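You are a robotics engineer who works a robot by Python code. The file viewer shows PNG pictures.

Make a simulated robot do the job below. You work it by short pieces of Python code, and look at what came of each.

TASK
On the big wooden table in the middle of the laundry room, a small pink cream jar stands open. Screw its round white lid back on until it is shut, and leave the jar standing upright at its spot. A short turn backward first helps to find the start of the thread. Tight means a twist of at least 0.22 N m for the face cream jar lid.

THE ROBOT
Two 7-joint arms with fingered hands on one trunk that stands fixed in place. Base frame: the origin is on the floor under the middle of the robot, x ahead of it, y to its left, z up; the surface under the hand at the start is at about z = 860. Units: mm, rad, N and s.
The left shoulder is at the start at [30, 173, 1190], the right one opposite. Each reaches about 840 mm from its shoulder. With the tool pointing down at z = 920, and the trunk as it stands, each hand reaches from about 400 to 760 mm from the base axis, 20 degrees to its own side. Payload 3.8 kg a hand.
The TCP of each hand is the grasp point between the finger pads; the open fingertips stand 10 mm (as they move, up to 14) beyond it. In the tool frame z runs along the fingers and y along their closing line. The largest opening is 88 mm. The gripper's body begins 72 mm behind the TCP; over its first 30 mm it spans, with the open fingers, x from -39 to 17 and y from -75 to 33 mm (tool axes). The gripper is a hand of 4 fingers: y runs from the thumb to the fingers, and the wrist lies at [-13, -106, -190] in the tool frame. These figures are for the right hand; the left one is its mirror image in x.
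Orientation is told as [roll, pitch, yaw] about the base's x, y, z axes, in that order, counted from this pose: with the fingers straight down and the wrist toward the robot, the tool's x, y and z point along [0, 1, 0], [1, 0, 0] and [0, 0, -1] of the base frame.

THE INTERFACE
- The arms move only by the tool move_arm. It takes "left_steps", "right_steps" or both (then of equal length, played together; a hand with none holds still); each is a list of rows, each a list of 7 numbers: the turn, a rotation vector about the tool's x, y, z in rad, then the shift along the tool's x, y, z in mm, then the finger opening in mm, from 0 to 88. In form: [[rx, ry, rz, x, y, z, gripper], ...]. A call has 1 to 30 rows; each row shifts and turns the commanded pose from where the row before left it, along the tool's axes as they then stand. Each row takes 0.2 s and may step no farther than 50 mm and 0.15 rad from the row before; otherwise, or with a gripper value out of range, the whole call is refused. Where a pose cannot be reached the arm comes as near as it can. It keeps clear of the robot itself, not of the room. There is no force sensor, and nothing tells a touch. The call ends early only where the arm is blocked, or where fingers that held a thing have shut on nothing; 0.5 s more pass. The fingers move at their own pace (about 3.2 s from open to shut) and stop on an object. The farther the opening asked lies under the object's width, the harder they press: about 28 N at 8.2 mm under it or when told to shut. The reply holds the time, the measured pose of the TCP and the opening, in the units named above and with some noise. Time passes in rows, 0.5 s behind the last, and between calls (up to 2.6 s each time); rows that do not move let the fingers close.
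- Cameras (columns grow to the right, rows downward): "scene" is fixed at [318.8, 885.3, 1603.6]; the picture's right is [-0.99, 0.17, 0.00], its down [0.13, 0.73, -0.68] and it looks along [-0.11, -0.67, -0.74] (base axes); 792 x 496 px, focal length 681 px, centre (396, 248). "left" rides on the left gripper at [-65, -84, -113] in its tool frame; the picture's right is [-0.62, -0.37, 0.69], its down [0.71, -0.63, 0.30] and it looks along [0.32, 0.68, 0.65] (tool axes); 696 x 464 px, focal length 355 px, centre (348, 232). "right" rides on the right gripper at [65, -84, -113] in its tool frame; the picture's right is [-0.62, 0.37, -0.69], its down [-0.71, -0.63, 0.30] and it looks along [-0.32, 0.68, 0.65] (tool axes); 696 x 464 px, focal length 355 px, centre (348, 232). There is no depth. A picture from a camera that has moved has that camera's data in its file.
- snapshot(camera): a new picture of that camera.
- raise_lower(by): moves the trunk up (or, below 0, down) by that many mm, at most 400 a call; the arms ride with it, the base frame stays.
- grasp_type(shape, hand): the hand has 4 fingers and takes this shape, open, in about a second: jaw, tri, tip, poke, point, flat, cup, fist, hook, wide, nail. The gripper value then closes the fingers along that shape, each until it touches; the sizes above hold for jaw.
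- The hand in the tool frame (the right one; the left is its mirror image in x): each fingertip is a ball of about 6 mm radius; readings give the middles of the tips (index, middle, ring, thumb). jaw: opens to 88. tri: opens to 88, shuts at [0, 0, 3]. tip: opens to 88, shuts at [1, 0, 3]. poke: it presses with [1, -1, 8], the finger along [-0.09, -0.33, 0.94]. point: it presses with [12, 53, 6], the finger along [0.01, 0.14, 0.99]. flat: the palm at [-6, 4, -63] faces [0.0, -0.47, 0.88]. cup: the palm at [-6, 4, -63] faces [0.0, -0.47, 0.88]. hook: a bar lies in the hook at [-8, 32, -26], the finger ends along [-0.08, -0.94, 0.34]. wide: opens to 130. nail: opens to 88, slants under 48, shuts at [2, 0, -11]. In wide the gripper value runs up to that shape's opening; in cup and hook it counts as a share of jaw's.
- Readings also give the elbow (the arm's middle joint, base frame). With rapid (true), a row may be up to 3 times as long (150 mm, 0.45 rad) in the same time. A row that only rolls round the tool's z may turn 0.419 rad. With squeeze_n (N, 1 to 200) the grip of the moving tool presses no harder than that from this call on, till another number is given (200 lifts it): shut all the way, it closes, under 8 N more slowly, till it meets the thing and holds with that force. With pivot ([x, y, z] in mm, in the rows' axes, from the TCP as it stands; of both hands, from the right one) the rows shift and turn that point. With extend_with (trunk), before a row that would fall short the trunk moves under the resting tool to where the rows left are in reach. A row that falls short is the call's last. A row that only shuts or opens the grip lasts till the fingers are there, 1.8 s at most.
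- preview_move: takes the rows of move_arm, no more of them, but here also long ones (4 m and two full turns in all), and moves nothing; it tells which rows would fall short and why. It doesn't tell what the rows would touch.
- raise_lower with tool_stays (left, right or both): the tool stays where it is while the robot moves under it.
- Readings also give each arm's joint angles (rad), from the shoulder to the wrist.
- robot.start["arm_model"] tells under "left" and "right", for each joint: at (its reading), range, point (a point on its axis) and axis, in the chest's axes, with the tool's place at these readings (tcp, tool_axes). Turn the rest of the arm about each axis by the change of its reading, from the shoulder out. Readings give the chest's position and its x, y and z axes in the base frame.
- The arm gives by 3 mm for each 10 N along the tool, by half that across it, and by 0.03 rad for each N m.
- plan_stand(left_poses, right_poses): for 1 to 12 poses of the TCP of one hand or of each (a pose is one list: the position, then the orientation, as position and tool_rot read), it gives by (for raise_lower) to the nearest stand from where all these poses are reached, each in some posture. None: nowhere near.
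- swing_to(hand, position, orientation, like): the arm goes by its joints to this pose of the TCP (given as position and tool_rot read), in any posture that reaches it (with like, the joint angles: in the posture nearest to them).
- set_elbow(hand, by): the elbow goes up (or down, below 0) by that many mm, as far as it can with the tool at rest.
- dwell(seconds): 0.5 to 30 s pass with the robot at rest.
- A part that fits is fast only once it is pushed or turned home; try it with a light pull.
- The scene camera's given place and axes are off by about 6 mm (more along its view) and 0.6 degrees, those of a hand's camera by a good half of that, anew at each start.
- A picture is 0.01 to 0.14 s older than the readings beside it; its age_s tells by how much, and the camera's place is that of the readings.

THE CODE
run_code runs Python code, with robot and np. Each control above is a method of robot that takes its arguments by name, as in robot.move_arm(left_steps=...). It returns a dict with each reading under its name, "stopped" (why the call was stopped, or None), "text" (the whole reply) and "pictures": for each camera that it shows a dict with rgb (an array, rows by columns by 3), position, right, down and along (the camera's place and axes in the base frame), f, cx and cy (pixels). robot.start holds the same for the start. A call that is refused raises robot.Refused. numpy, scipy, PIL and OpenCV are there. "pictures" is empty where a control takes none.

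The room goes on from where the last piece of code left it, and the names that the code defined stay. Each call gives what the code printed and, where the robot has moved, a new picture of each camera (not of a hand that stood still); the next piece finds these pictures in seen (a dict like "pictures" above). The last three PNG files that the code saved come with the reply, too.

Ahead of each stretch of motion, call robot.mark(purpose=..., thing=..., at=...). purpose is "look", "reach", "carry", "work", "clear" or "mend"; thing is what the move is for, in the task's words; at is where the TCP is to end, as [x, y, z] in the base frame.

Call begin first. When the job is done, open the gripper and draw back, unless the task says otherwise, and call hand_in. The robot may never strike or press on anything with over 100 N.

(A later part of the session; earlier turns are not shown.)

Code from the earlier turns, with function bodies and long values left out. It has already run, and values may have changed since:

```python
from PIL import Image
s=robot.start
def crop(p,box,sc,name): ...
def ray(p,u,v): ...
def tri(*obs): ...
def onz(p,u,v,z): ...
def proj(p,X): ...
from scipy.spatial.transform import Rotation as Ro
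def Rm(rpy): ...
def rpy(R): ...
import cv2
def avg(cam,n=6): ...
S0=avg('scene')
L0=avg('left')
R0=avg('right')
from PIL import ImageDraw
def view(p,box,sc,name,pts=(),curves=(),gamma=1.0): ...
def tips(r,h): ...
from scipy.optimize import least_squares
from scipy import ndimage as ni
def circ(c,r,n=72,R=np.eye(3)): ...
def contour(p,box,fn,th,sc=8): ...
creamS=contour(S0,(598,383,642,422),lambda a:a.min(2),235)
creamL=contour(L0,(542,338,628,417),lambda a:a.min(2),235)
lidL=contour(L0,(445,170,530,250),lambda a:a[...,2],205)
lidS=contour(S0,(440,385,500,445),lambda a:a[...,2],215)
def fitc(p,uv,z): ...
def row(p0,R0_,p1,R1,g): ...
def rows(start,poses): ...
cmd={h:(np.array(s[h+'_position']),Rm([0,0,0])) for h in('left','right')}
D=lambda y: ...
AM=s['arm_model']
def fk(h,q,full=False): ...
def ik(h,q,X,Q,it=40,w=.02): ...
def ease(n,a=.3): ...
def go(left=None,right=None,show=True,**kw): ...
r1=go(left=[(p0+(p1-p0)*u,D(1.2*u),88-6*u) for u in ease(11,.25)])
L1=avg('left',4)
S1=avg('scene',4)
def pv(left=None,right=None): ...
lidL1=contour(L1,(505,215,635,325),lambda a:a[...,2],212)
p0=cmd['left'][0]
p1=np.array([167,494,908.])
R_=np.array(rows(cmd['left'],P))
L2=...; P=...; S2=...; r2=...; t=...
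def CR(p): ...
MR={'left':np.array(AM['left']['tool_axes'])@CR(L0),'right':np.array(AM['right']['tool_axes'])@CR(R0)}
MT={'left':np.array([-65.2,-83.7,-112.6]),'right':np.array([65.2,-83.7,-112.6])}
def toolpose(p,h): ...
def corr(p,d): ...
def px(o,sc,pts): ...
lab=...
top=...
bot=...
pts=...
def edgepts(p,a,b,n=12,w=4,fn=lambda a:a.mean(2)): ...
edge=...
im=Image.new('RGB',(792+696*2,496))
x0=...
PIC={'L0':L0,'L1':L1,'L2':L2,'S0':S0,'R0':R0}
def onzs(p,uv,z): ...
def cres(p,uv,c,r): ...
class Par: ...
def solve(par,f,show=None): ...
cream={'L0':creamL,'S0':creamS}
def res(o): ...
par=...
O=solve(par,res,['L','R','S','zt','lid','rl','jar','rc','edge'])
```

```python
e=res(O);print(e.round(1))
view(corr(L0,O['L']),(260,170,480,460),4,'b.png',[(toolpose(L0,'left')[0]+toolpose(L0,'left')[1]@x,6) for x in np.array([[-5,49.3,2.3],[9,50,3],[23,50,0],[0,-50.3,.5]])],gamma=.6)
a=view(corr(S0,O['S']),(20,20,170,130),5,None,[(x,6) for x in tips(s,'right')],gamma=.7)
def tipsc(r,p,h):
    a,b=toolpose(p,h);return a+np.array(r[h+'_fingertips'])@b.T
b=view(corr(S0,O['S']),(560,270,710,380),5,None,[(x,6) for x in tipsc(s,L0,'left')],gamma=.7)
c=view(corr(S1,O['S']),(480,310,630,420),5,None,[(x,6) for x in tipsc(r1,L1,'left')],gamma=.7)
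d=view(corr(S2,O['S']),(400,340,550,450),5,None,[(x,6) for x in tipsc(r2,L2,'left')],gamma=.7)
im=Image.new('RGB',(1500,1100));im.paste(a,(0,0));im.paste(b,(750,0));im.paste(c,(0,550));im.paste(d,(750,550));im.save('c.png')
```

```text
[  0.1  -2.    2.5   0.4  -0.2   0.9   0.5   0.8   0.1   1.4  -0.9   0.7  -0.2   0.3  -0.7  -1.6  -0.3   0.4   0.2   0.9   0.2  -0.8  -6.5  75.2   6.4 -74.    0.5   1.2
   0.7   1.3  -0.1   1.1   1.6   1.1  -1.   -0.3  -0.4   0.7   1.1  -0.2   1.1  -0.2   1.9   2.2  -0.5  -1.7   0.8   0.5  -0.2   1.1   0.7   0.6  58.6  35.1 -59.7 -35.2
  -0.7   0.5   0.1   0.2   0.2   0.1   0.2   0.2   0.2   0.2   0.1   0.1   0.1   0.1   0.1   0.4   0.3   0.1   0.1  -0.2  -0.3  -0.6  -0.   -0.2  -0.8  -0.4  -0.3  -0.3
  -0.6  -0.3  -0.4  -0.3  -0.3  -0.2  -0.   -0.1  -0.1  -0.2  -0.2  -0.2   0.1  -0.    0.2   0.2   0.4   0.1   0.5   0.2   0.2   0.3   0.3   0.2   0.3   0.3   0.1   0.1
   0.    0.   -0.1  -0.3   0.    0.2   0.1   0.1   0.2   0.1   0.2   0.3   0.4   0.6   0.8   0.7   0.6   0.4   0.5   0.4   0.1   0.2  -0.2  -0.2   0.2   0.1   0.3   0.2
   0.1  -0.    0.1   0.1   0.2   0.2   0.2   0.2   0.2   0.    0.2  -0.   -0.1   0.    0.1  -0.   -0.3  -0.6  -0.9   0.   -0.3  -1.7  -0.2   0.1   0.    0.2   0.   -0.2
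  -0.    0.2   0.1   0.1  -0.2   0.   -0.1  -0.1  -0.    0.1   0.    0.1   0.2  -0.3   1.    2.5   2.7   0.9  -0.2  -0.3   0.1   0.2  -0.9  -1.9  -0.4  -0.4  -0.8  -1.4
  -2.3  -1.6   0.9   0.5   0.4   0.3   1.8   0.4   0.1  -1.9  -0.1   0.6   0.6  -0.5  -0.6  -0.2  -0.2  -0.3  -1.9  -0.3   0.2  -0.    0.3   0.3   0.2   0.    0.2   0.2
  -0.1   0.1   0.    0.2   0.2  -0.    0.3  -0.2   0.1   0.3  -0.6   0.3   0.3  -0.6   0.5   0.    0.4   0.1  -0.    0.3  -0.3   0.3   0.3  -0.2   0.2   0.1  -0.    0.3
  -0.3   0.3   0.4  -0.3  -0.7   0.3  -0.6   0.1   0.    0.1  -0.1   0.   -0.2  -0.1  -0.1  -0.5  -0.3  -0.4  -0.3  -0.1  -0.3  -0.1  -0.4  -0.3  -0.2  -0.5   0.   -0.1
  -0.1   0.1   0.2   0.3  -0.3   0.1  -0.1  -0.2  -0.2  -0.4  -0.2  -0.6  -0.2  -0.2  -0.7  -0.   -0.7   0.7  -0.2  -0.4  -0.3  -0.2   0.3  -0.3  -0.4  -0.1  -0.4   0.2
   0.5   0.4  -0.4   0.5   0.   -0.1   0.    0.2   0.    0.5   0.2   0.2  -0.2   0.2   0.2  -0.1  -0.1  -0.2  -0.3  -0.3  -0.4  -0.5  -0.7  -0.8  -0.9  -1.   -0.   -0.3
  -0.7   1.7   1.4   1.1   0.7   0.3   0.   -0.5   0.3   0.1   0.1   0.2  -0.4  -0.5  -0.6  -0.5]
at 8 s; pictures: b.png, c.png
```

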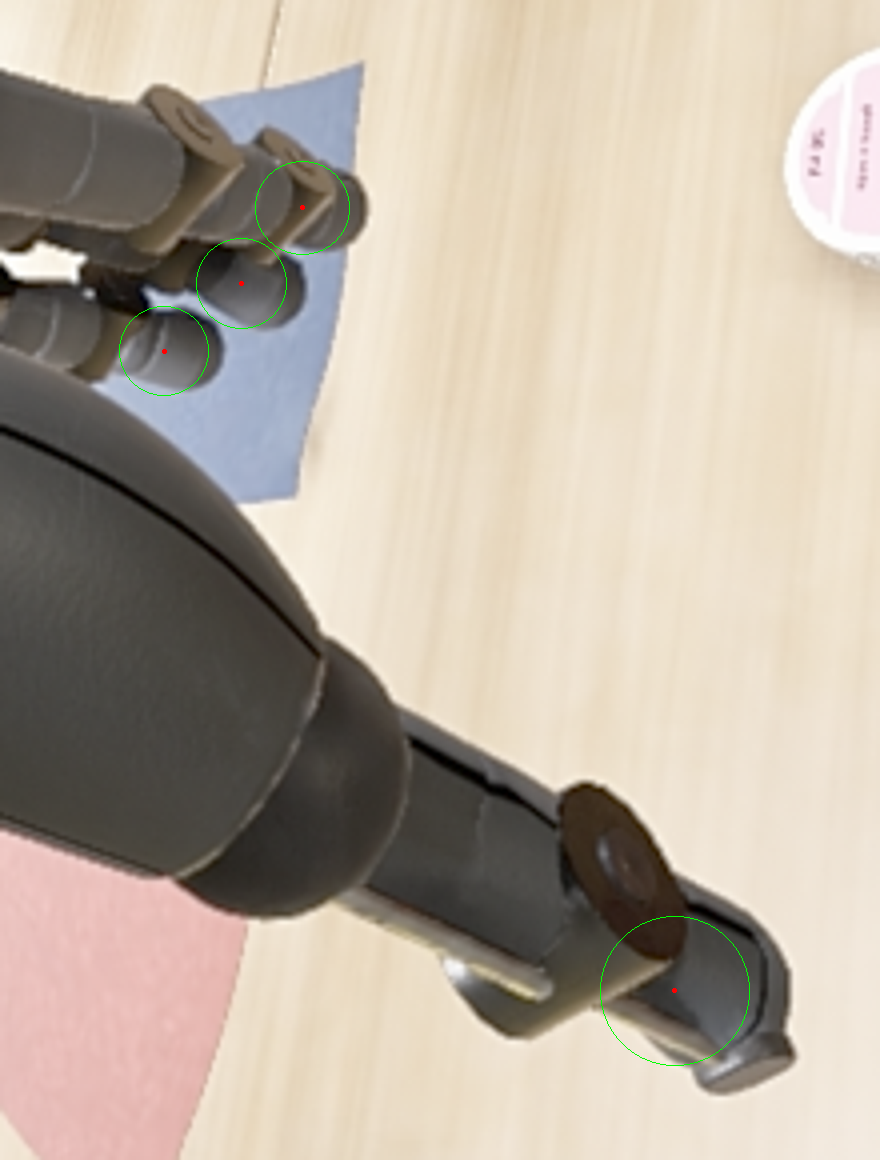

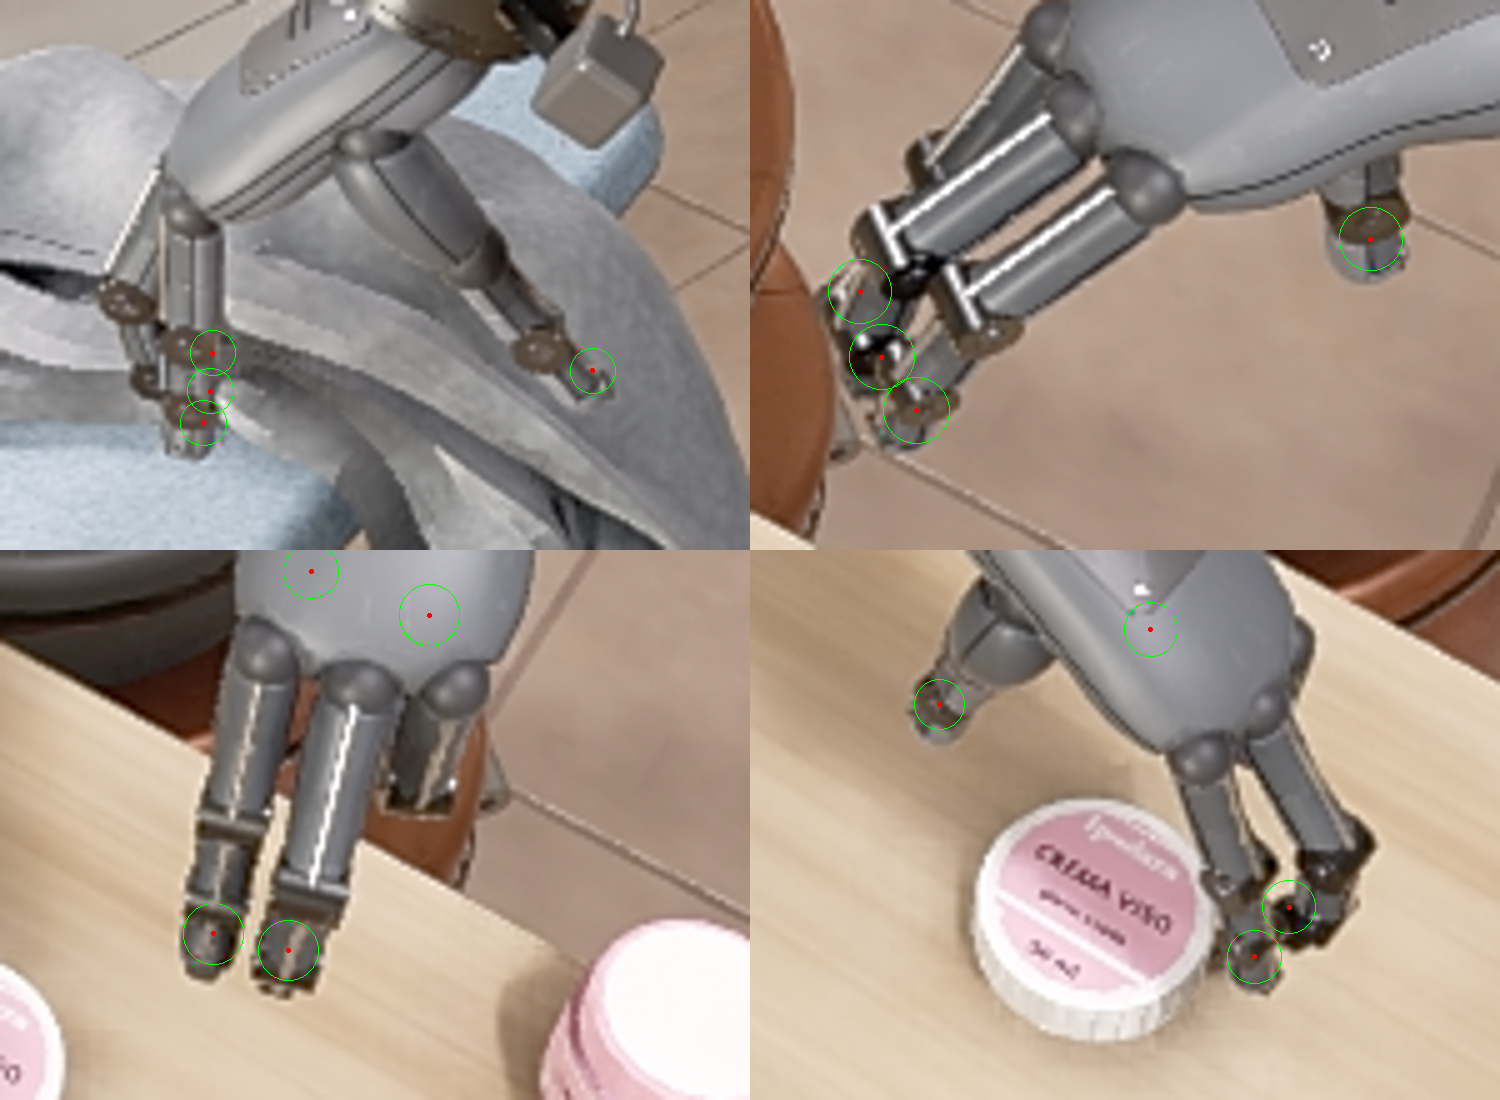

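```python
for k in('L0','S0'): lab[k]=lab[k][[0,1,3,2,4]]
TL=np.array([[-5,49.3,2.4],[9,50,3],[23,50,0],[0,-50.3,.6]]);TRt=TL*[-1,1,1]
def w(p,h,T): a,b=toolpose(p,h);return a+np.array(T)@b.T
Tt=np.array([[-7.4,46.6,3],[7.5,46.5,2.6],[0.3,-47.4,1.7]])
known=[('L0',w(L0,'left',TL),px((260,170),4,[(328,209),(266,290),(185,350),(722,1003)]),[2,2,2,4]),
       ('R0',w(R0,'right',TRt),px((220,170),4,[(545,227),(610,302),(692,367),(155,1040)]),[2,2,2,4]),
       ('S0',w(L1,'left',Tt[:2]),px((480,310),5,[(208,400),(286,412)]),[1,1]),
       ('S0',w(L2,'left',Tt[[0,2]]),px((400,340),5,[(508,418),(188,172)]),[1,1]),
       ('S0',w(L0,'left',TL[3:]),px((560,270),5,[(615,255)]),[1]),
       ('S0',w(R0,'right',TRt[[0,3]]),px((20,20),5,[(186,437),(588,382)]),[1,1])]
def res2(o):
    E=[res(o)]
    for k,X,uv,sg in known: E.append(((proj(corr(PIC[k],o[k[0]]),X)-uv)/np.array(sg)[:,None]).ravel())
    return np.concatenate(E)
O=solve(Par(**O),res2,['L','R','S','zt','lid','rl','jar','rc','edge']);print(res2(O)[-30:].round(1))
```

```text
L [ 0.001 -0.009  0.013 -1.787 -1.705  0.119] +- [0.002 0.002 0.002 0.54  0.527 0.64 ]
R [ 0.001  0.003 -0.001  1.837 -2.847  4.663] +- [0.005 0.004 0.005 0.976 1.015 1.852]
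S [ -0.005   0.006  -0.005 -10.26   -7.345   2.286] +- [0.003 0.003 0.002 2.738 2.595 1.231]
zt [859.405] +- [0.844]
lid [167.864 496.595 875.426] +- [0.241 0.265 0.765]
rl [28.055] +- [0.114]
jar [ -0.547 531.405 906.467] +- [0.386 0.275 0.827]
rc [22.1] +- [0.083]
edge [  0.79  347.112] +- [0.002 0.846]
cost 61.278773919930494 382
[-0.2  1.1 -0.1  0.2  0.4  1.1 -1.  -0.9  0.1 -0.2 -0.1 -0.2 -0.5  0.2  0.3 -0.3  0.7 -0.6  0.1  0.2 -1.1 -0.6 -0.5 -1.3  0.3  0.   1.4 -0.3 -0.5  0.1]
at 8 s; pictures: none, as the robot has not moved
```

```python
cmd['left']=toolpose(L2,'left')
p0=cmd['left'][0];p1=np.array([167.9,496.6,872.])
P=[(np.r_[(p0+(p1-p0)*min(1,2*u))[:2],(p0+(p1-p0)*u)[2]],D(2.3),80-10*u) for u in ease(6,.4)]
pv(left=P)
r3=go(left=P);L3=avg('left',3);S3=avg('scene',3);print(toolpose(L3,'left')[0],rpy(toolpose(L3,'left')[1]))
def look(h='left',n=3):
    p=avg(h,n);a,b=toolpose(p,h);print(h,'true',a,rpy(b));return p
view(corr(L3,O['L']),(280,170,520,450),4,'a.png',curves=[circ(O['lid'],28)])
view(S3,(400,340,550,460),6,'b.png')
```

```text
every row is in reach
left fingertips at the last pose, as now bent (base frame): [[141.0, 537.0, 869.0], [131.0, 528.0, 869.0], [155.0, 480.0, 918.0], [198.0, 463.0, 870.0]]
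left cmd [167.9 496.6 872. ] [0.  0.  2.3] | got [168.3, 498.5, 872.0] [0.002, 0.003, 2.3] 70.5 
  q [0.035, 1.089, -1.107, 2.238, 2.88, 0.01, -1.176] 
  tips [[-7.3, 40.8, 3.2], [7.2, 40.6, 3.1], [21.2, -5.9, -47.1], [0.2, -41.0, 3.0]]
[167.222 498.026 872.209] [0.002 0.001 2.302]
at 10 s; pictures: scene, left, a.png, b.png
```

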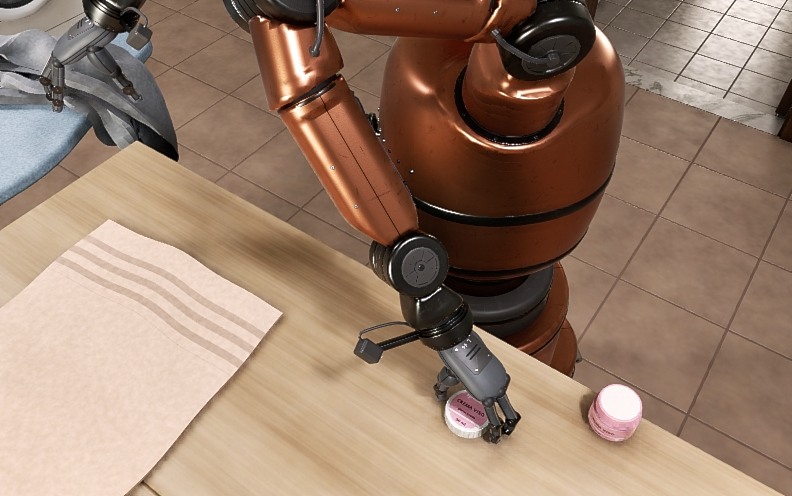

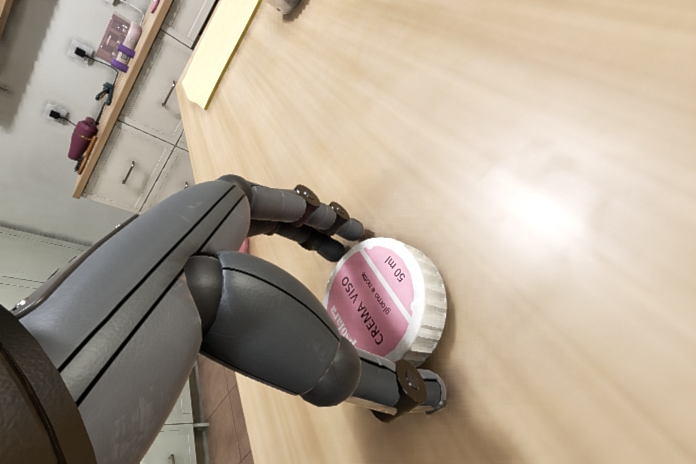

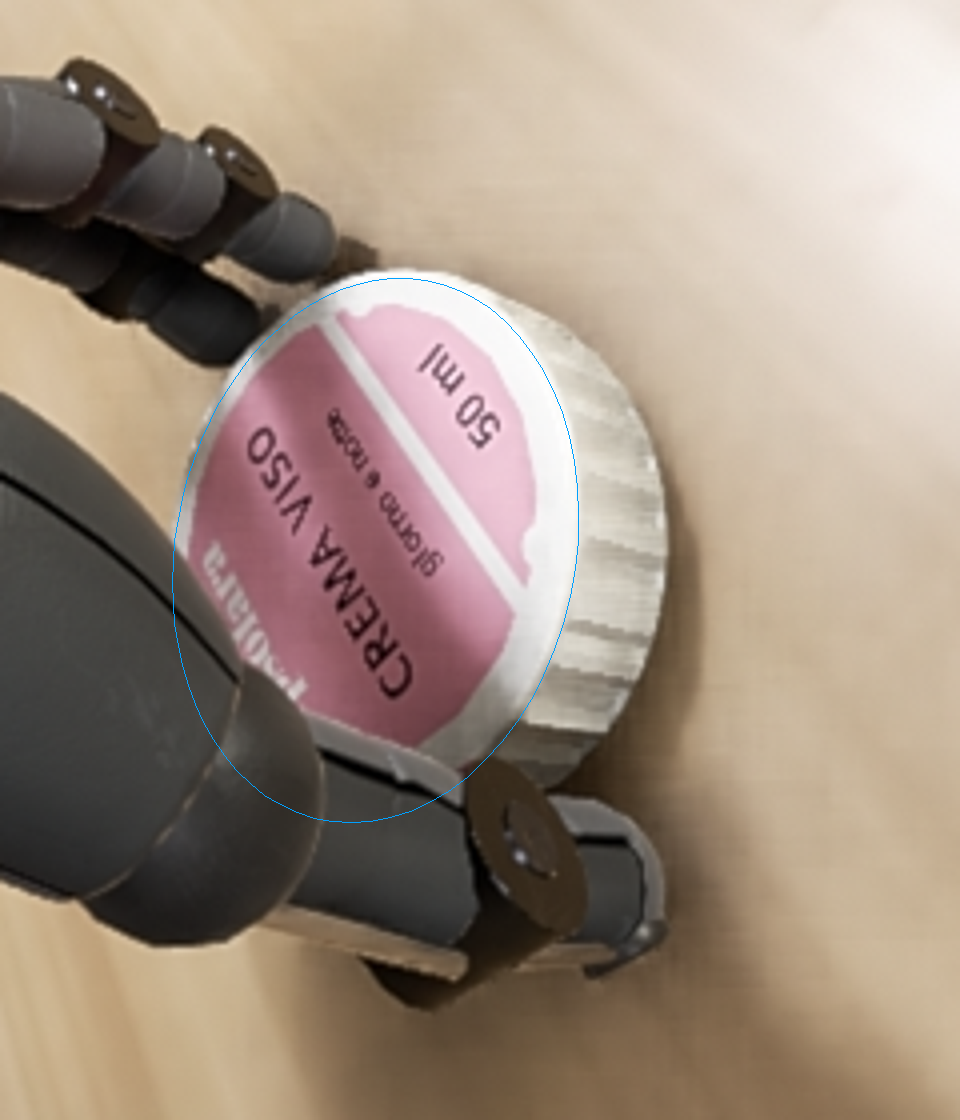

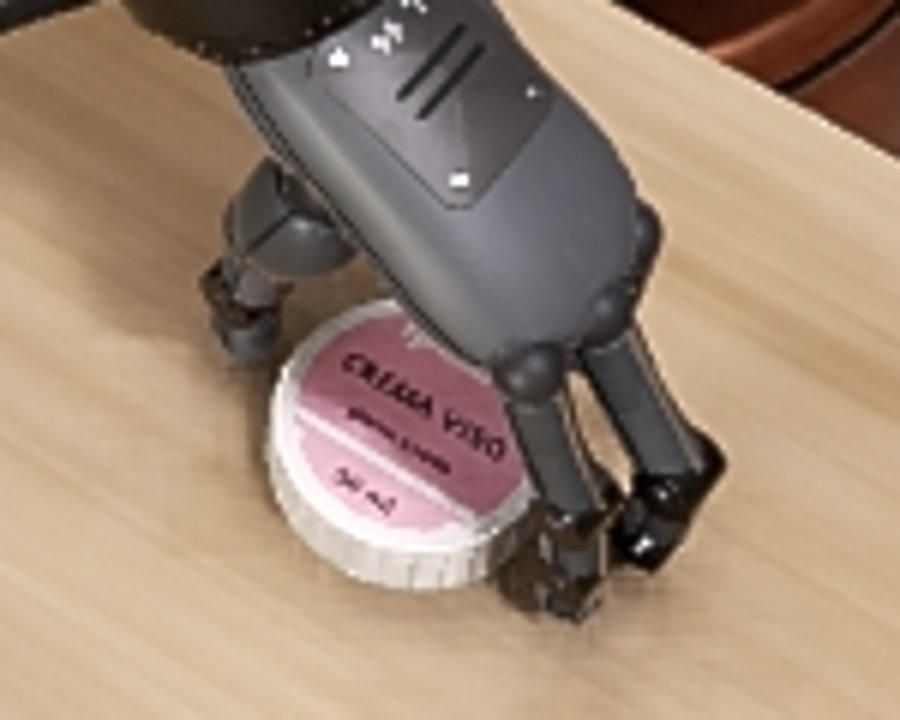

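```python
p=cmd['left'][0]
r4=go(left=[(p,D(2.3),40)],squeeze_n=20)
L4=look();S4=avg('scene',3)
view(corr(L4,O['L']),(280,170,520,450),4,'a.png',curves=[circ(O['lid'],28)])
view(S4,(400,340,550,460),6,'b.png');print(r4['text'])
```

```text
left cmd [167.9 496.6 872. ] [0.  0.  2.3] | got [168.1, 498.5, 872.2] [0.004, 0.003, 2.3] 47.7 
  q [0.035, 1.089, -1.107, 2.238, 2.88, 0.01, -1.178] 
  tips [[-7.6, 31.3, 4.5], [6.8, 30.0, 3.6], [21.1, -5.9, -51.1], [-0.3, -32.7, 3.1]]
left true [167.09  497.931 872.44 ] [0.002 0.001 2.302]
time_s: 10.9
left_position: [168.1, 498.5, 872.2]
left_tool_rot: [0.004, 0.003, 2.3]
left_opening: 47.7
left_shape: tri
left_fingertips: [[-7.6, 31.3, 4.5], [6.8, 30.0, 3.6], [21.1, -5.9, -51.1], [-0.3, -32.7, 3.1]]
left_joint angles: [0.035, 1.089, -1.107, 2.238, 2.88, 0.01, -1.178]
left_elbow: [317.2, 261.5, 1303.4]
right_position: [583.4, 73.2, 1069.5]
right_tool_rot: [0.0, 0.001, 0.001]
right_opening: 88.0
right_shape: jaw
right_fingertips: [[5.0, 49.1, 2.6], [-9.4, 49.6, 2.6], [-22.8, 50.0, -0.2], [0.7, -50.1, 0.4]]
right_joint angles: [-0.499, 0.906, 0.0, 1.457, -1.14, 0.62, 1.295]
right_elbow: [272.8, -106.2, 1399.0]
left joints allow a turn about the tool's z of: [2.793, -3.84]
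trunk travel left (down, up): [-198.0, 392.0]
chest position: [0.9, -1.2, 1191.0]
chest axes: [[1.0, 0.0, -0.0003], [0.0, 1.0, -0.0001], [0.0003, 0.0001, 1.0]]
at 11 s; pictures: scene, left, a.png, b.png
```

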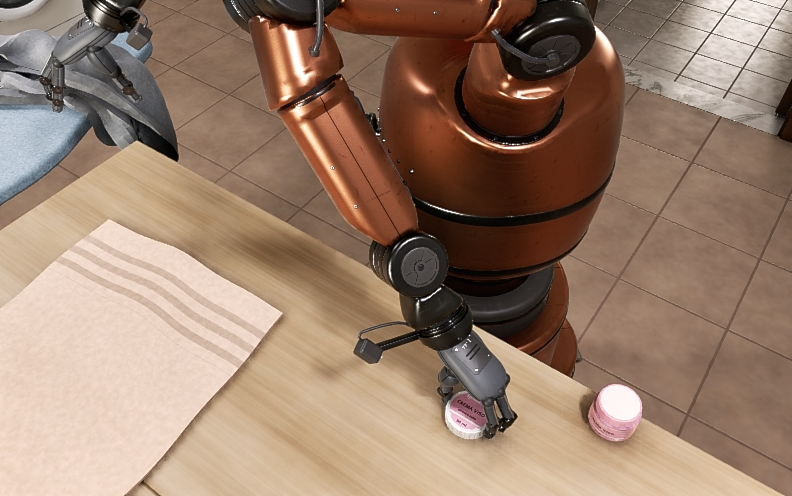

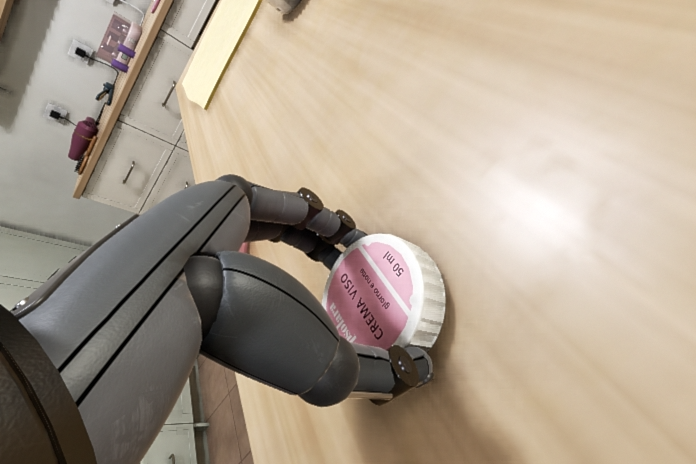

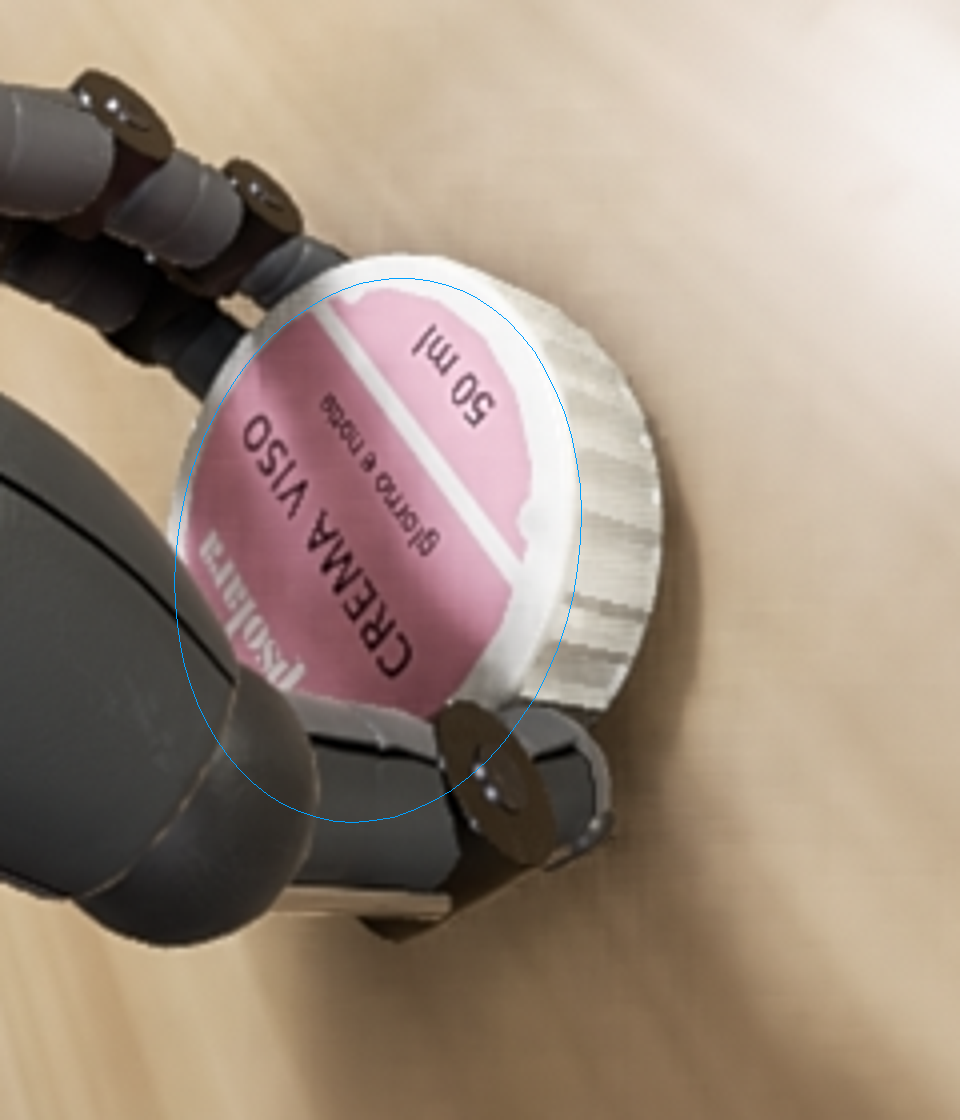

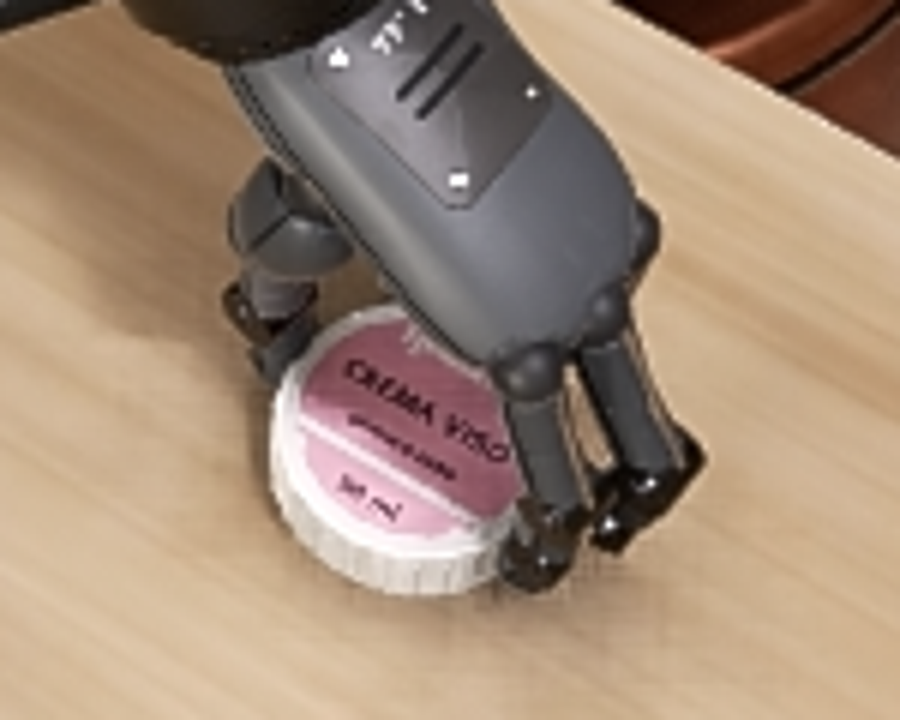

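```python
J=np.array([-0.5,531.4])
G=40
def carry(Y):
    p0=cmd['left'][0];p1=np.array([55,520,936.]);P=[]
    n=20
    for i,u in enumerate(np.r_[0,0,ease(n,.2)]):
        zz=ease(8,.4)[min(i,7)]
        P.append((np.r_[(p0+(p1-p0)*u)[:2],p0[2]+(p1[2]-p0[2])*zz],D(2.3+(Y-2.3)*u),G))
    return P
P=carry(4.3);pv(left=P)
def coarse(P,k=3): return P[k-1::k]+[P[-1]]
for Yb in(5.0,5.5,6.0):
  Q=coarse(P)+[([*J,925],D(4.5),G),([*J,912],D(4.5),G),([*J,908],D(Yb),G)]+[([*J,905],D(y),G) for y in np.linspace(Yb,-1.5,18)[1:]]
  print(Yb,np.linspace(Yb,-1.5,18)[1:]);pv(left=Q)
```

```text
every row is in reach
left fingertips at the last pose, as now bent (base frame): [[34.0, 497.0, 932.0], [48.0, 491.0, 933.0], [75.0, 519.0, 987.0], [66.0, 551.0, 933.0]]
5.0 [ 4.618  4.235  3.853  3.471  3.088  2.706  2.324  1.941  1.559  1.176  0.794  0.412  0.029 -0.353 -0.735 -1.118 -1.5  ]
every row is in reach
left fingertips at the last pose, as now bent (base frame): [[-7.0, 501.0, 901.0], [7.0, 503.0, 902.0], [19.0, 541.0, 956.0], [-5.0, 565.0, 902.0]]
5.5 [ 5.088  4.676  4.265  3.853  3.441  3.029  2.618  2.206  1.794  1.382  0.971  0.559  0.147 -0.265 -0.676 -1.088 -1.5  ]
every row is in reach
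left fingertips at the last pose, as now bent (base frame): [[-7.0, 501.0, 901.0], [7.0, 503.0, 902.0], [19.0, 541.0, 956.0], [-5.0, 565.0, 902.0]]
6.0 [ 5.559  5.118  4.676  4.235  3.794  3.353  2.912  2.471  2.029  1.588  1.147  0.706  0.265 -0.176 -0.618 -1.059 -1.5  ]
left hand would fall short: row 11 (row 11: joint 6, 7 at its end (1 is at the shoulder); short by 2.0 mm and 0.157 rad; another posture of the arm reaches the last pose; with extend_with the robot looks for a place from which the rows are in reach)
left fingertips at the last pose, as now bent (base frame): [[-7.0, 501.0, 901.0], [7.0, 503.0, 902.0], [19.0, 541.0, 956.0], [-5.0, 565.0, 902.0]]
at 11 s; pictures: scene
```

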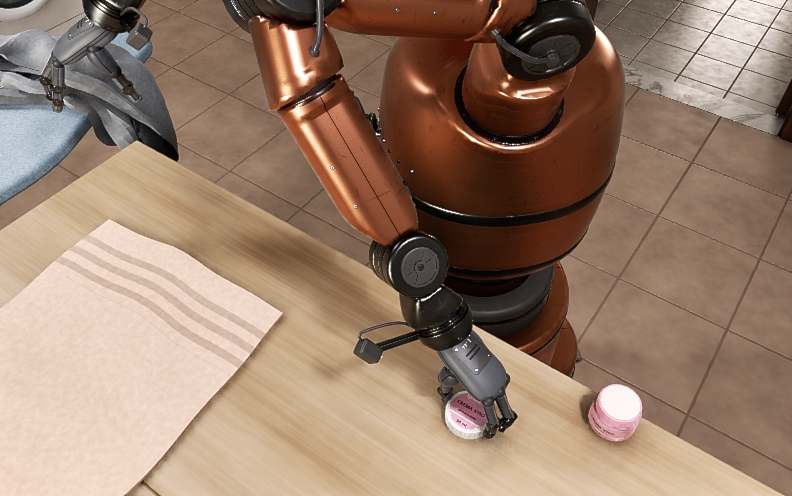

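```python
robot.mark(purpose='carry',thing='round white lid',at=[-0.5,531.4,912])
r5=go(left=carry(4.2));L5=look();S5=avg('scene',3)
view(corr(L5,O['L']),(280,150,620,450),4,'a.png',curves=[circ(O['jar'],22.1),circ(O['jar'],24.8)])
view(S5,(480,300,680,460),5,'b.png')
```

```text
left cmd [ 55. 520. 936.] [ 0.     0.    -2.083] | got [54.6, 522.2, 936.9] [-0.001, -0.002, -2.089] 46.9 
  q [1.372, 0.529, 0.0, 1.77, 2.866, -1.147, -0.108] 
  tips [[-7.6, 31.3, 4.5], [6.8, 30.0, 3.6], [20.8, -4.1, -55.4], [-0.3, -32.7, 3.1]]
left true [ 55.746 521.761 935.448] [ 0.001 -0.004 -2.085]
at 16 s; pictures: scene, left, a.png, b.png
```

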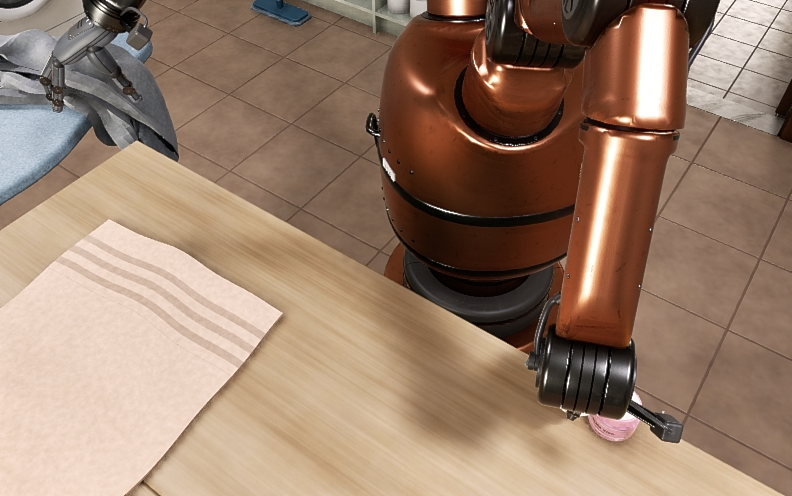

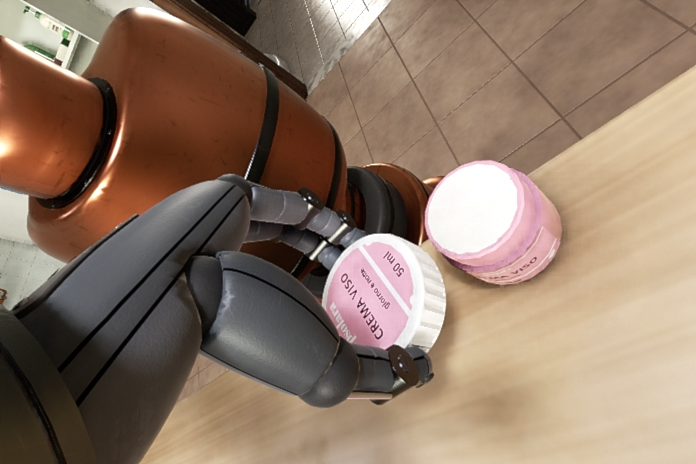

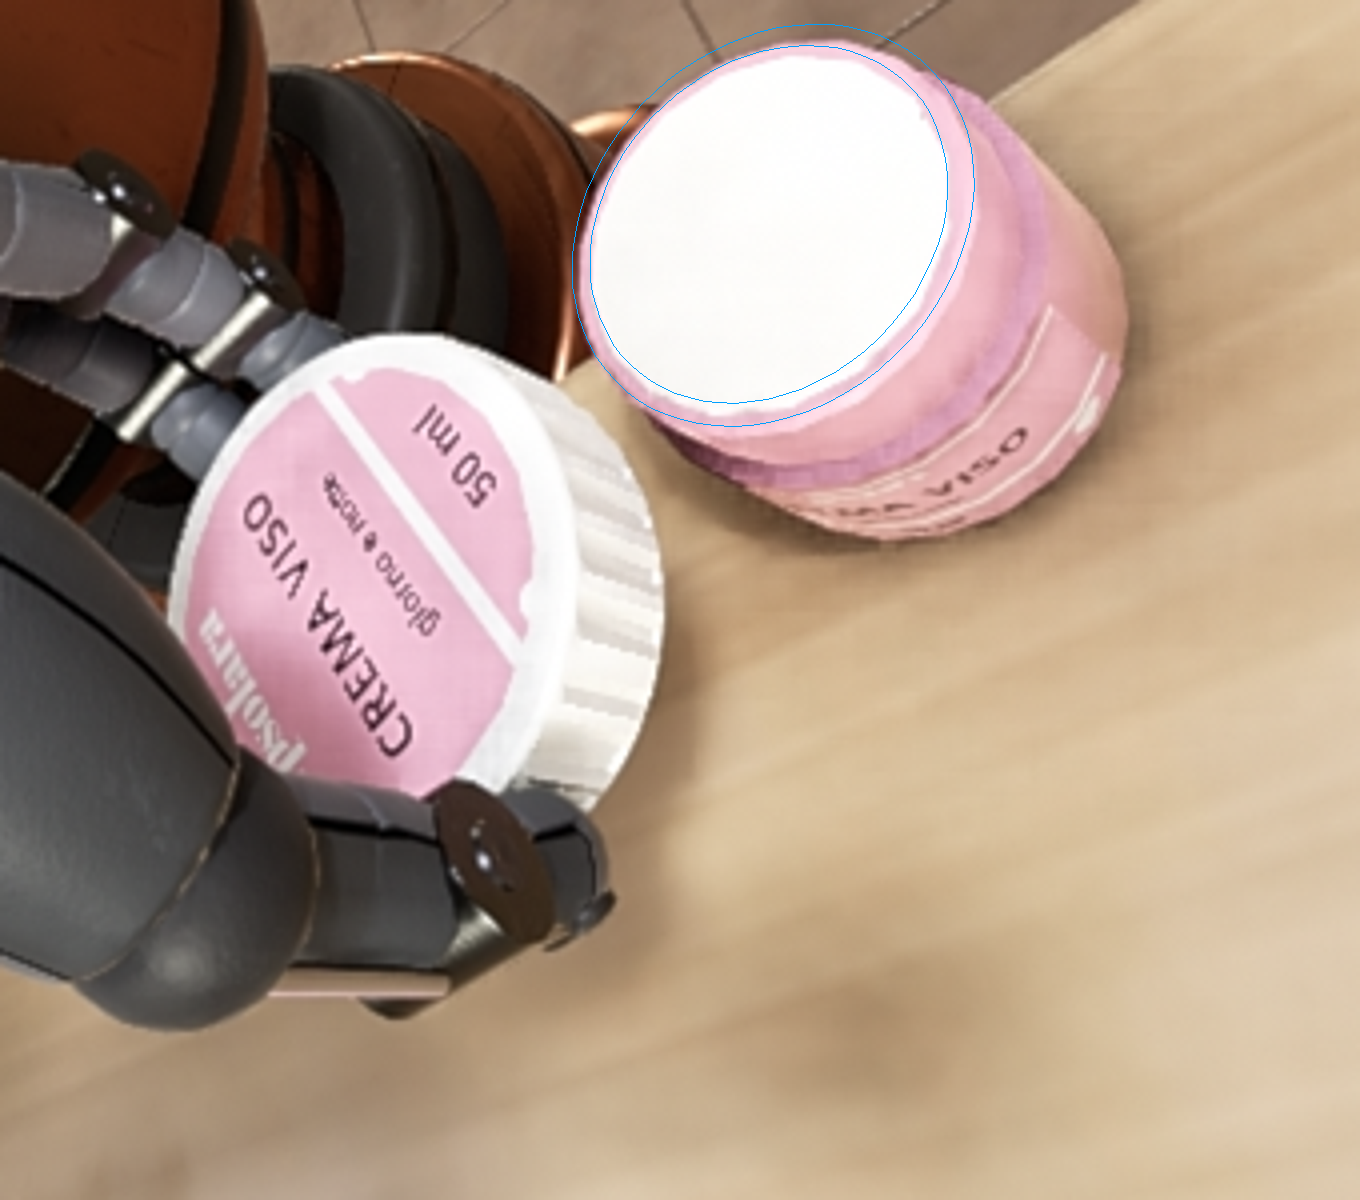

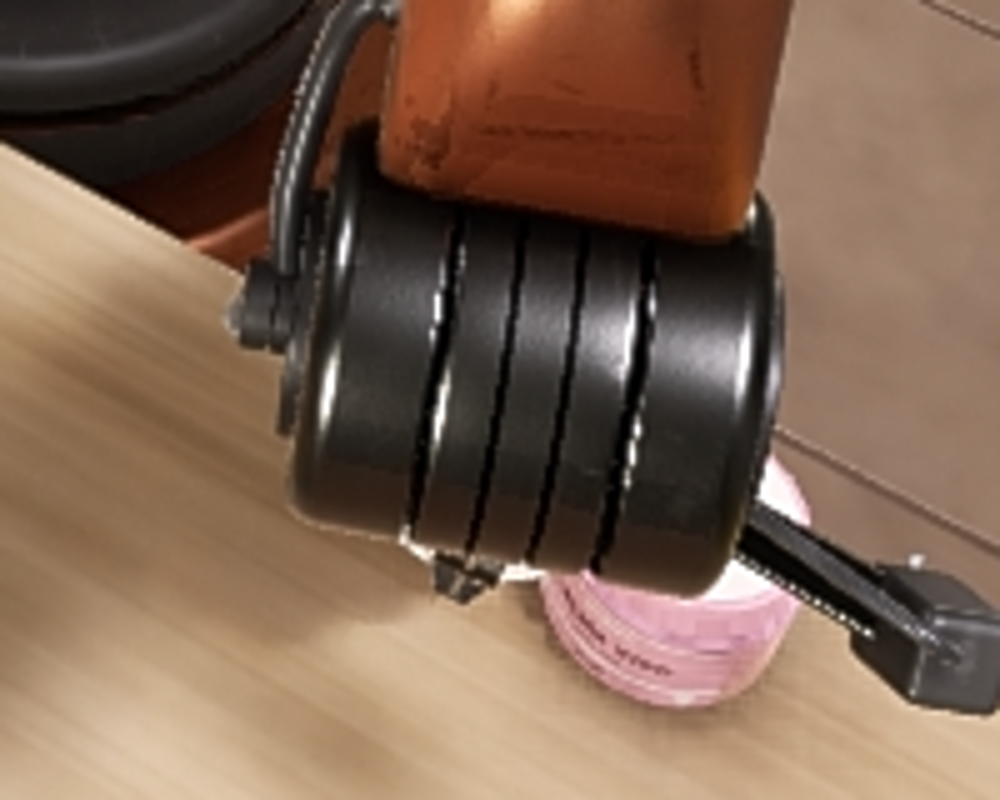

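```python
creamL5=contour(L5,(422,158,522,258),lambda a:a[...,1],236)
C5=corr(L5,O['L'])
for z in(904,905,906,907,908): print(z,fitc(C5,creamL5,z))
lab5=px((280,150),4,[(257,512),(394,736),(320,386),(519,653),(459,456)])
top5=px((280,150),4,[(410,333),(340,343),(270,392),(215,470),(180,540),(167,610),(470,352),(530,405),(565,480),(576,570),(565,670),(535,755)])
labm=np.c_[O['lab']-O['lid'][:2],np.zeros(5)]
def lidpose(C,labuv,topuv,c0,yaw0,tiltsd=1):
    def f(x):
        R=Ro.from_rotvec([x[3],x[4],0]).as_matrix()@Ro.from_rotvec([0,0,x[5]]).as_matrix()
        q=dict(C);q['position']=R.T@(C['position']-x[:3])
        for k in('right','down','along'): q[k]=R.T@C[k]
        return np.r_[(proj(q,labm)-labuv).ravel()/.4,cres(q,topuv,np.zeros(3),O['rl'][0])/.5,x[3:5]/tiltsd]
    r=least_squares(f,[*c0,0,0,yaw0],x_scale='jac');print('cost',r.cost,np.sqrt(np.diag(np.linalg.inv(r.jac.T@r.jac))));return r.x
T5=toolpose(L5,'left')
for sd in(1,.003):
    x=lidpose(C5,lab5,top5,T5[0],1.9,sd);print(x,'in tool',T5[1].T@(x[:3]-T5[0]))
c=fitc(C5,creamL5,906.3)[0]
view(C5,(415,150,575,295),8,'a.png',curves=[circ([*c[:2],906.3],c[2]),circ([*c[:2],906],24.7),circ([*c[:2],892],24.7),circ([*c[:2],889],28),circ([*c[:2],861],28)])
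```

```text
904 (array([ -0.03, 530.58,  22.25]), 0.1)
905 (array([  0.24, 531.23,  22.09]), 0.1)
906 (array([  0.51, 531.88,  21.94]), 0.1)
907 (array([  0.78, 532.54,  21.79]), 0.1)
908 (array([  1.05, 533.19,  21.63]), 0.1)
cost 67.65967996634964 [0.064 0.454 0.503 0.006 0.007 0.005]
[ 54.343 523.796 941.952   0.015  -0.001   1.942] in tool [-2.219 -1.057 -6.51 ]
cost 69.95287665891667 [0.062 0.296 0.333 0.003 0.003 0.004]
[ 54.379 523.069 941.169   0.003   0.      1.939] in tool [-1.831 -0.445 -5.724]
at 16 s; pictures: a.png
```

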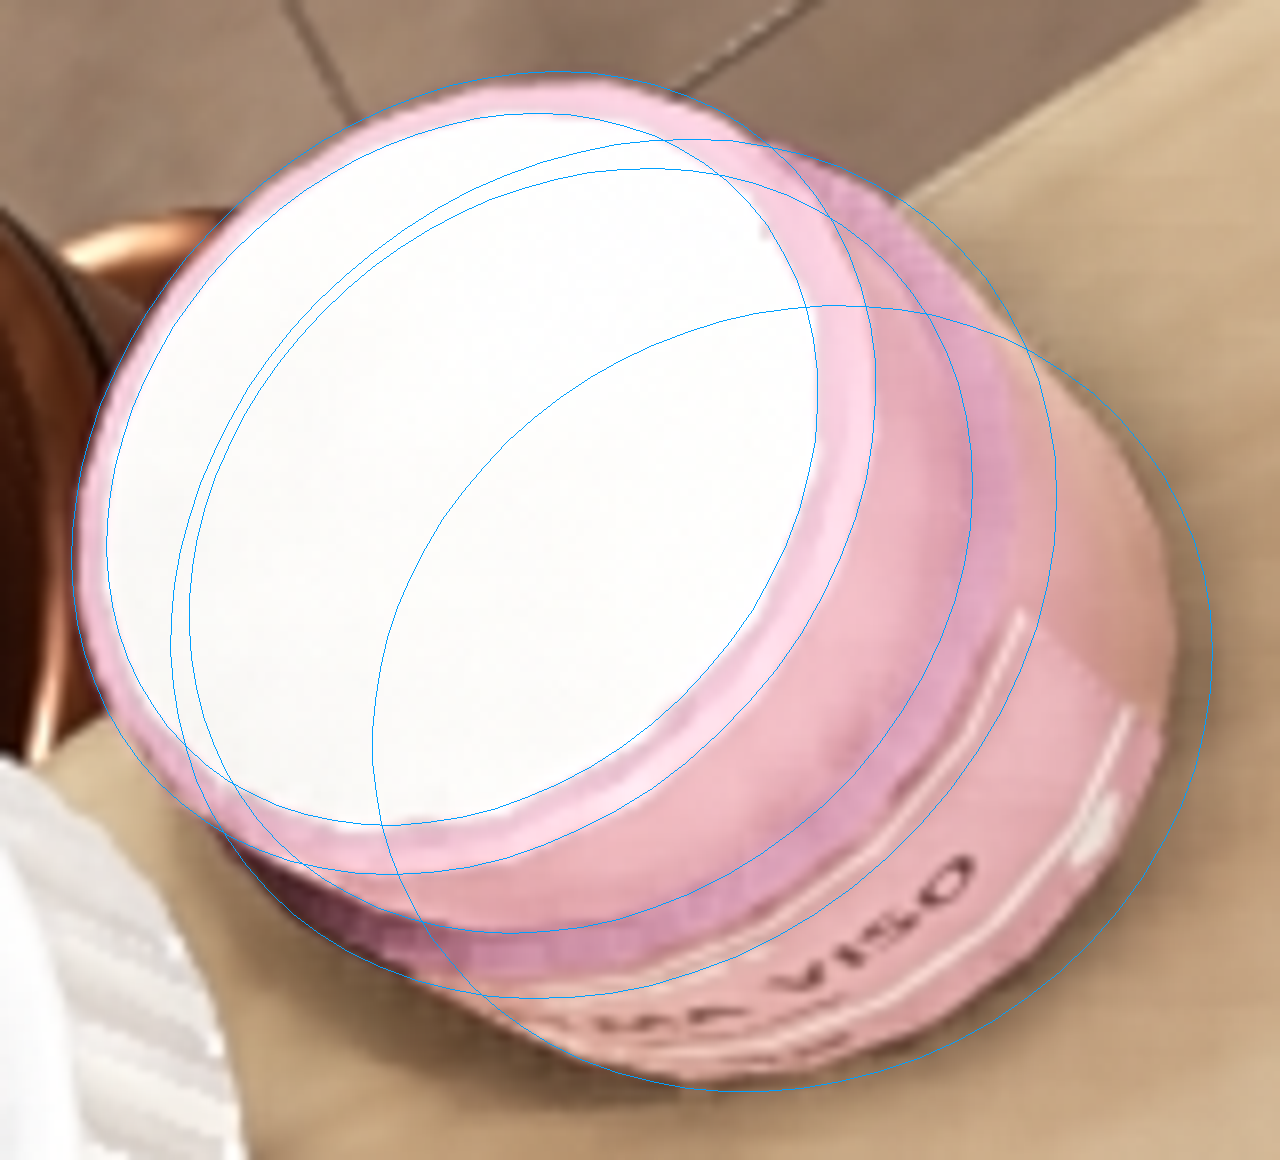

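```python
def rect(C,c,yaw,half=30,res_=8):
    g=(np.arange(2*half*res_)+.5)/res_-half;X,Y=np.meshgrid(g,g)
    P=np.stack([X,Y,0*X],-1)@Ro.from_rotvec([0,0,yaw]).as_matrix().T+c
    uv=proj(C,P)-.5
    return cv2.remap(np.asarray(C['rgb'],np.float32),uv[...,0].astype(np.float32),uv[...,1].astype(np.float32),cv2.INTER_CUBIC)
PIC.update(L3=L3,L4=L4,L5=L5)
TM=rect(corr(L2,O['L']),O['lid'],0)
def hp(a,s0=2): 
    g=a[...,1];return (cv2.GaussianBlur(g,(0,0),s0)-cv2.GaussianBlur(g,(0,0),10)).astype(np.float32)
FP=onzs(corr(L2,O['L']),px((360,240),8,[(285,415),(350,520),(440,660),(530,780),(420,380),(500,480),(590,590),(610,275),(690,365),(470,200),(765,590),(200,640),(300,830),(370,230),(720,660)]),O['lid'][2])[:,:2]-O['lid'][:2]
def match(C,c,yaw,th=.75,sr=24):
    im=rect(C,c,yaw);A=hp(im);T=hp(TM);ids=[];uv=[]
    for i,f in enumerate(FP):
        u,v=np.round((f+30)*8).astype(int);h=24
        if min(u,v)-h-sr<0 or max(u,v)+h+sr>480: continue
        m=cv2.matchTemplate(A[v-h-sr:v+h+sr,u-h-sr:u+h+sr],T[v-h:v+h,u-h:u+h],cv2.TM_CCOEFF_NORMED)
        j,k=np.unravel_index(m.argmax(),m.shape)
        if m.max()<th or min(j,k)==0 or max(j,k)==2*sr: continue
        dx=(m[j,k-1]-m[j,k+1])/(2*(m[j,k-1]-2*m[j,k]+m[j,k+1]));dy=(m[j-1,k]-m[j+1,k])/(2*(m[j-1,k]-2*m[j,k]+m[j+1,k]))
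        q=np.r_[f+(np.array([k+dx,j+dy])-sr)/8,0]
        ids.append(i);uv.append(proj(C,Ro.from_rotvec([0,0,yaw]).apply(q)+c))
    return ids,np.array(uv),im
M={};ims=[]
for k,c,y in(('L0',O['lid'],0),('L1',O['lid'],0),('L2',O['lid'],0),('L3',O['lid'],0),('S0',O['lid'],0),('L4',O['lid']+[-1,2.5,0],.04),('L5',x[:3],x[5])):
    i,uv,im=match(corr(PIC[k],O[k[0]]),c,y,.6 if k in('L0','S0') else .75);M[k]=(i,uv);ims.append(im);print(k,i)
Image.fromarray(np.clip(np.vstack([np.hstack(ims[:4]),np.hstack(ims[3:])]),0,255).astype(np.uint8)).save('a.png')
cream['L5']=creamL5
LK=['L0','L1','L2','L3','L5']
def cams(o):
    C={}
    for k,p in PIC.items():
        if k[0]=='L':
            d=o['pe'][LK.index('L3' if k=='L4' else k)];a,_=toolpose(p,'left');R=Ro.from_rotvec(d[:3]).as_matrix()
            p=dict(p);p['position']=a+R@(p['position']-a)+d[3:]
            for n in('right','down','along'): p[n]=R@p[n]
        C[k]=corr(p,o[k[0]])
    return C
def res3(o):
    C=cams(o);E=[(o['pe']/np.r_[[.002]*3,[.6]*3]).ravel()]
    E+=[o['L']/np.r_[[.006]*3,[3]*3],o['R']/np.r_[[.006]*3,[3]*3],o['S']/np.r_[[.009]*3,5,5,8]]
    zt=o['zt'][0];F=np.c_[o['F'],np.zeros(len(FP))]
    for k in('L0','L1','L2','L3','S0'):
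        i,uv=M[k]
        if len(i): E.append(((proj(C[k],F[i]+o['lid'])-uv)/.3).ravel())
    i,uv=M['L4'];E.append(((proj(C['L4'],Ro.from_rotvec([0,0,o['l4'][2]]).apply(F[i])+np.r_[o['l4'][:2],o['lid'][2]])-uv)/.3).ravel())
    E.append(((o['F']-FP)/2).ravel())
    for k,uv in top.items(): E.append(cres(C[k],uv,o['lid']-[0,0,o['dz'][0]],o['rl'][0])/(.7*np.sqrt(len(uv)/6)))
    for k,uv in bot.items(): E.append(cres(C[k],uv,np.r_[o['lid'][:2],zt],o['rl'][0]+.3)/.8)
    for k,uv in cream.items(): E.append(cres(C[k],uv,o['jar'],o['rc'][0])/(.3*np.sqrt(len(uv)/6)))
    for i,(n,ob) in enumerate(pts.items()):
        for k,uv in ob.items(): E.append((proj(C[k],o['pts'][i])-uv)/.6)
        E.append([(o['pts'][i,2]-zt-2)/1.5])
    a,dd=o['edge'];n=np.array([np.cos(a),np.sin(a),0]);t=np.array([-n[1],n[0],0])
    for k,uv in edge.items():
        P=onzs(C[k],uv,zt-1);Q=P-np.outer(P@n-dd,n);A=proj(C[k],Q);T=proj(C[k],Q+t)-A;T/=np.linalg.norm(T,axis=1)[:,None]
        e=uv-A;E.append((e[:,0]*T[:,1]-e[:,1]*T[:,0])/1.5)
    for k,X,uv,sg in known: E.append(((proj(corr(PIC[k],o[k[0]]),X)-uv)/np.array(sg)[:,None]).ravel())
    return np.concatenate(E)
k0={k:v for k,v in O.items() if k!='lab'}
O2=solve(Par(**k0,F=FP,pe=np.zeros((5,6)),dz=.5,l4=[167,499,.04]),res3,['L','R','S','zt','lid','dz','rl','jar','rc','edge','l4','pe'])
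d=O2['pe'][3];a,b=toolpose(L4,'left');a=a+d[3:]
print('lid in tool',b.T@(np.r_[O2['l4'][:2],O2['lid'][2]]-a))
```

```text
L0 [0, 1, 2, 3, 4, 5, 6, 7, 9, 10, 11, 12, 13, 14]
L1 [0, 1, 2, 3, 4, 5, 6, 7, 8, 9, 10, 11, 12, 13, 14]
L2 [0, 1, 2, 3, 4, 5, 6, 7, 8, 9, 10, 11, 12, 13, 14]
L3 [0, 1, 2, 3, 4, 5, 6, 7, 8, 9, 10, 11, 13, 14]
S0 [0, 1, 2, 3, 4, 5, 6, 7, 9, 10, 11, 12, 13, 14]
L4 [0, 1, 2, 3, 4, 5, 6, 7, 8, 9, 10, 11, 13, 14]
L5 [0, 1, 2, 3, 4, 5, 6, 7, 8, 9, 10, 11, 13, 14]
L [ 0.001 -0.006  0.009 -2.692 -1.25   1.218] +- [0.003 0.002 0.002 0.617 0.578 0.678]
R [ 0.002  0.004 -0.001  1.663 -2.656  4.728] +- [0.005 0.005 0.005 1.08  1.13  1.854]
S [-0.004  0.001 -0.004 -5.394 -5.78   4.982] +- [0.003 0.003 0.002 2.584 2.627 1.315]
zt [860.393] +- [0.891]
lid [167.676 496.704 877.035] +- [0.329 0.351 0.77 ]
dz [1.221] +- [0.283]
rl [27.824] +- [0.135]
jar [  0.553 531.224 907.016] +- [0.426 0.394 0.858]
rc [21.919] +- [0.097]
edge [  0.791 348.167] +- [0.002 0.796]
l4 [166.612 498.399   0.021] +- [0.334 0.352 0.003]
pe [[ 0.    -0.001 -0.     0.546  0.015 -0.408]
 [-0.001 -0.     0.001 -0.049 -0.367  0.163]
 [-0.001  0.001 -0.002 -0.154  0.322  0.054]
 [-0.001 -0.     0.001 -0.108 -0.642 -0.187]
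 [-0.     0.001 -0.    -0.32   0.103  0.883]] +- [[0.002 0.002 0.002 0.516 0.467 0.513]
 [0.002 0.002 0.002 0.409 0.415 0.505]
 [0.002 0.002 0.002 0.374 0.365 0.409]
 [0.002 0.002 0.002 0.392 0.369 0.422]
 [0.002 0.002 0.002 0.479 0.465 0.574]]
cost 56.58118061573248 615
lid in tool [-0.455  1.067 -4.784]
at 16 s; pictures: a.png
```

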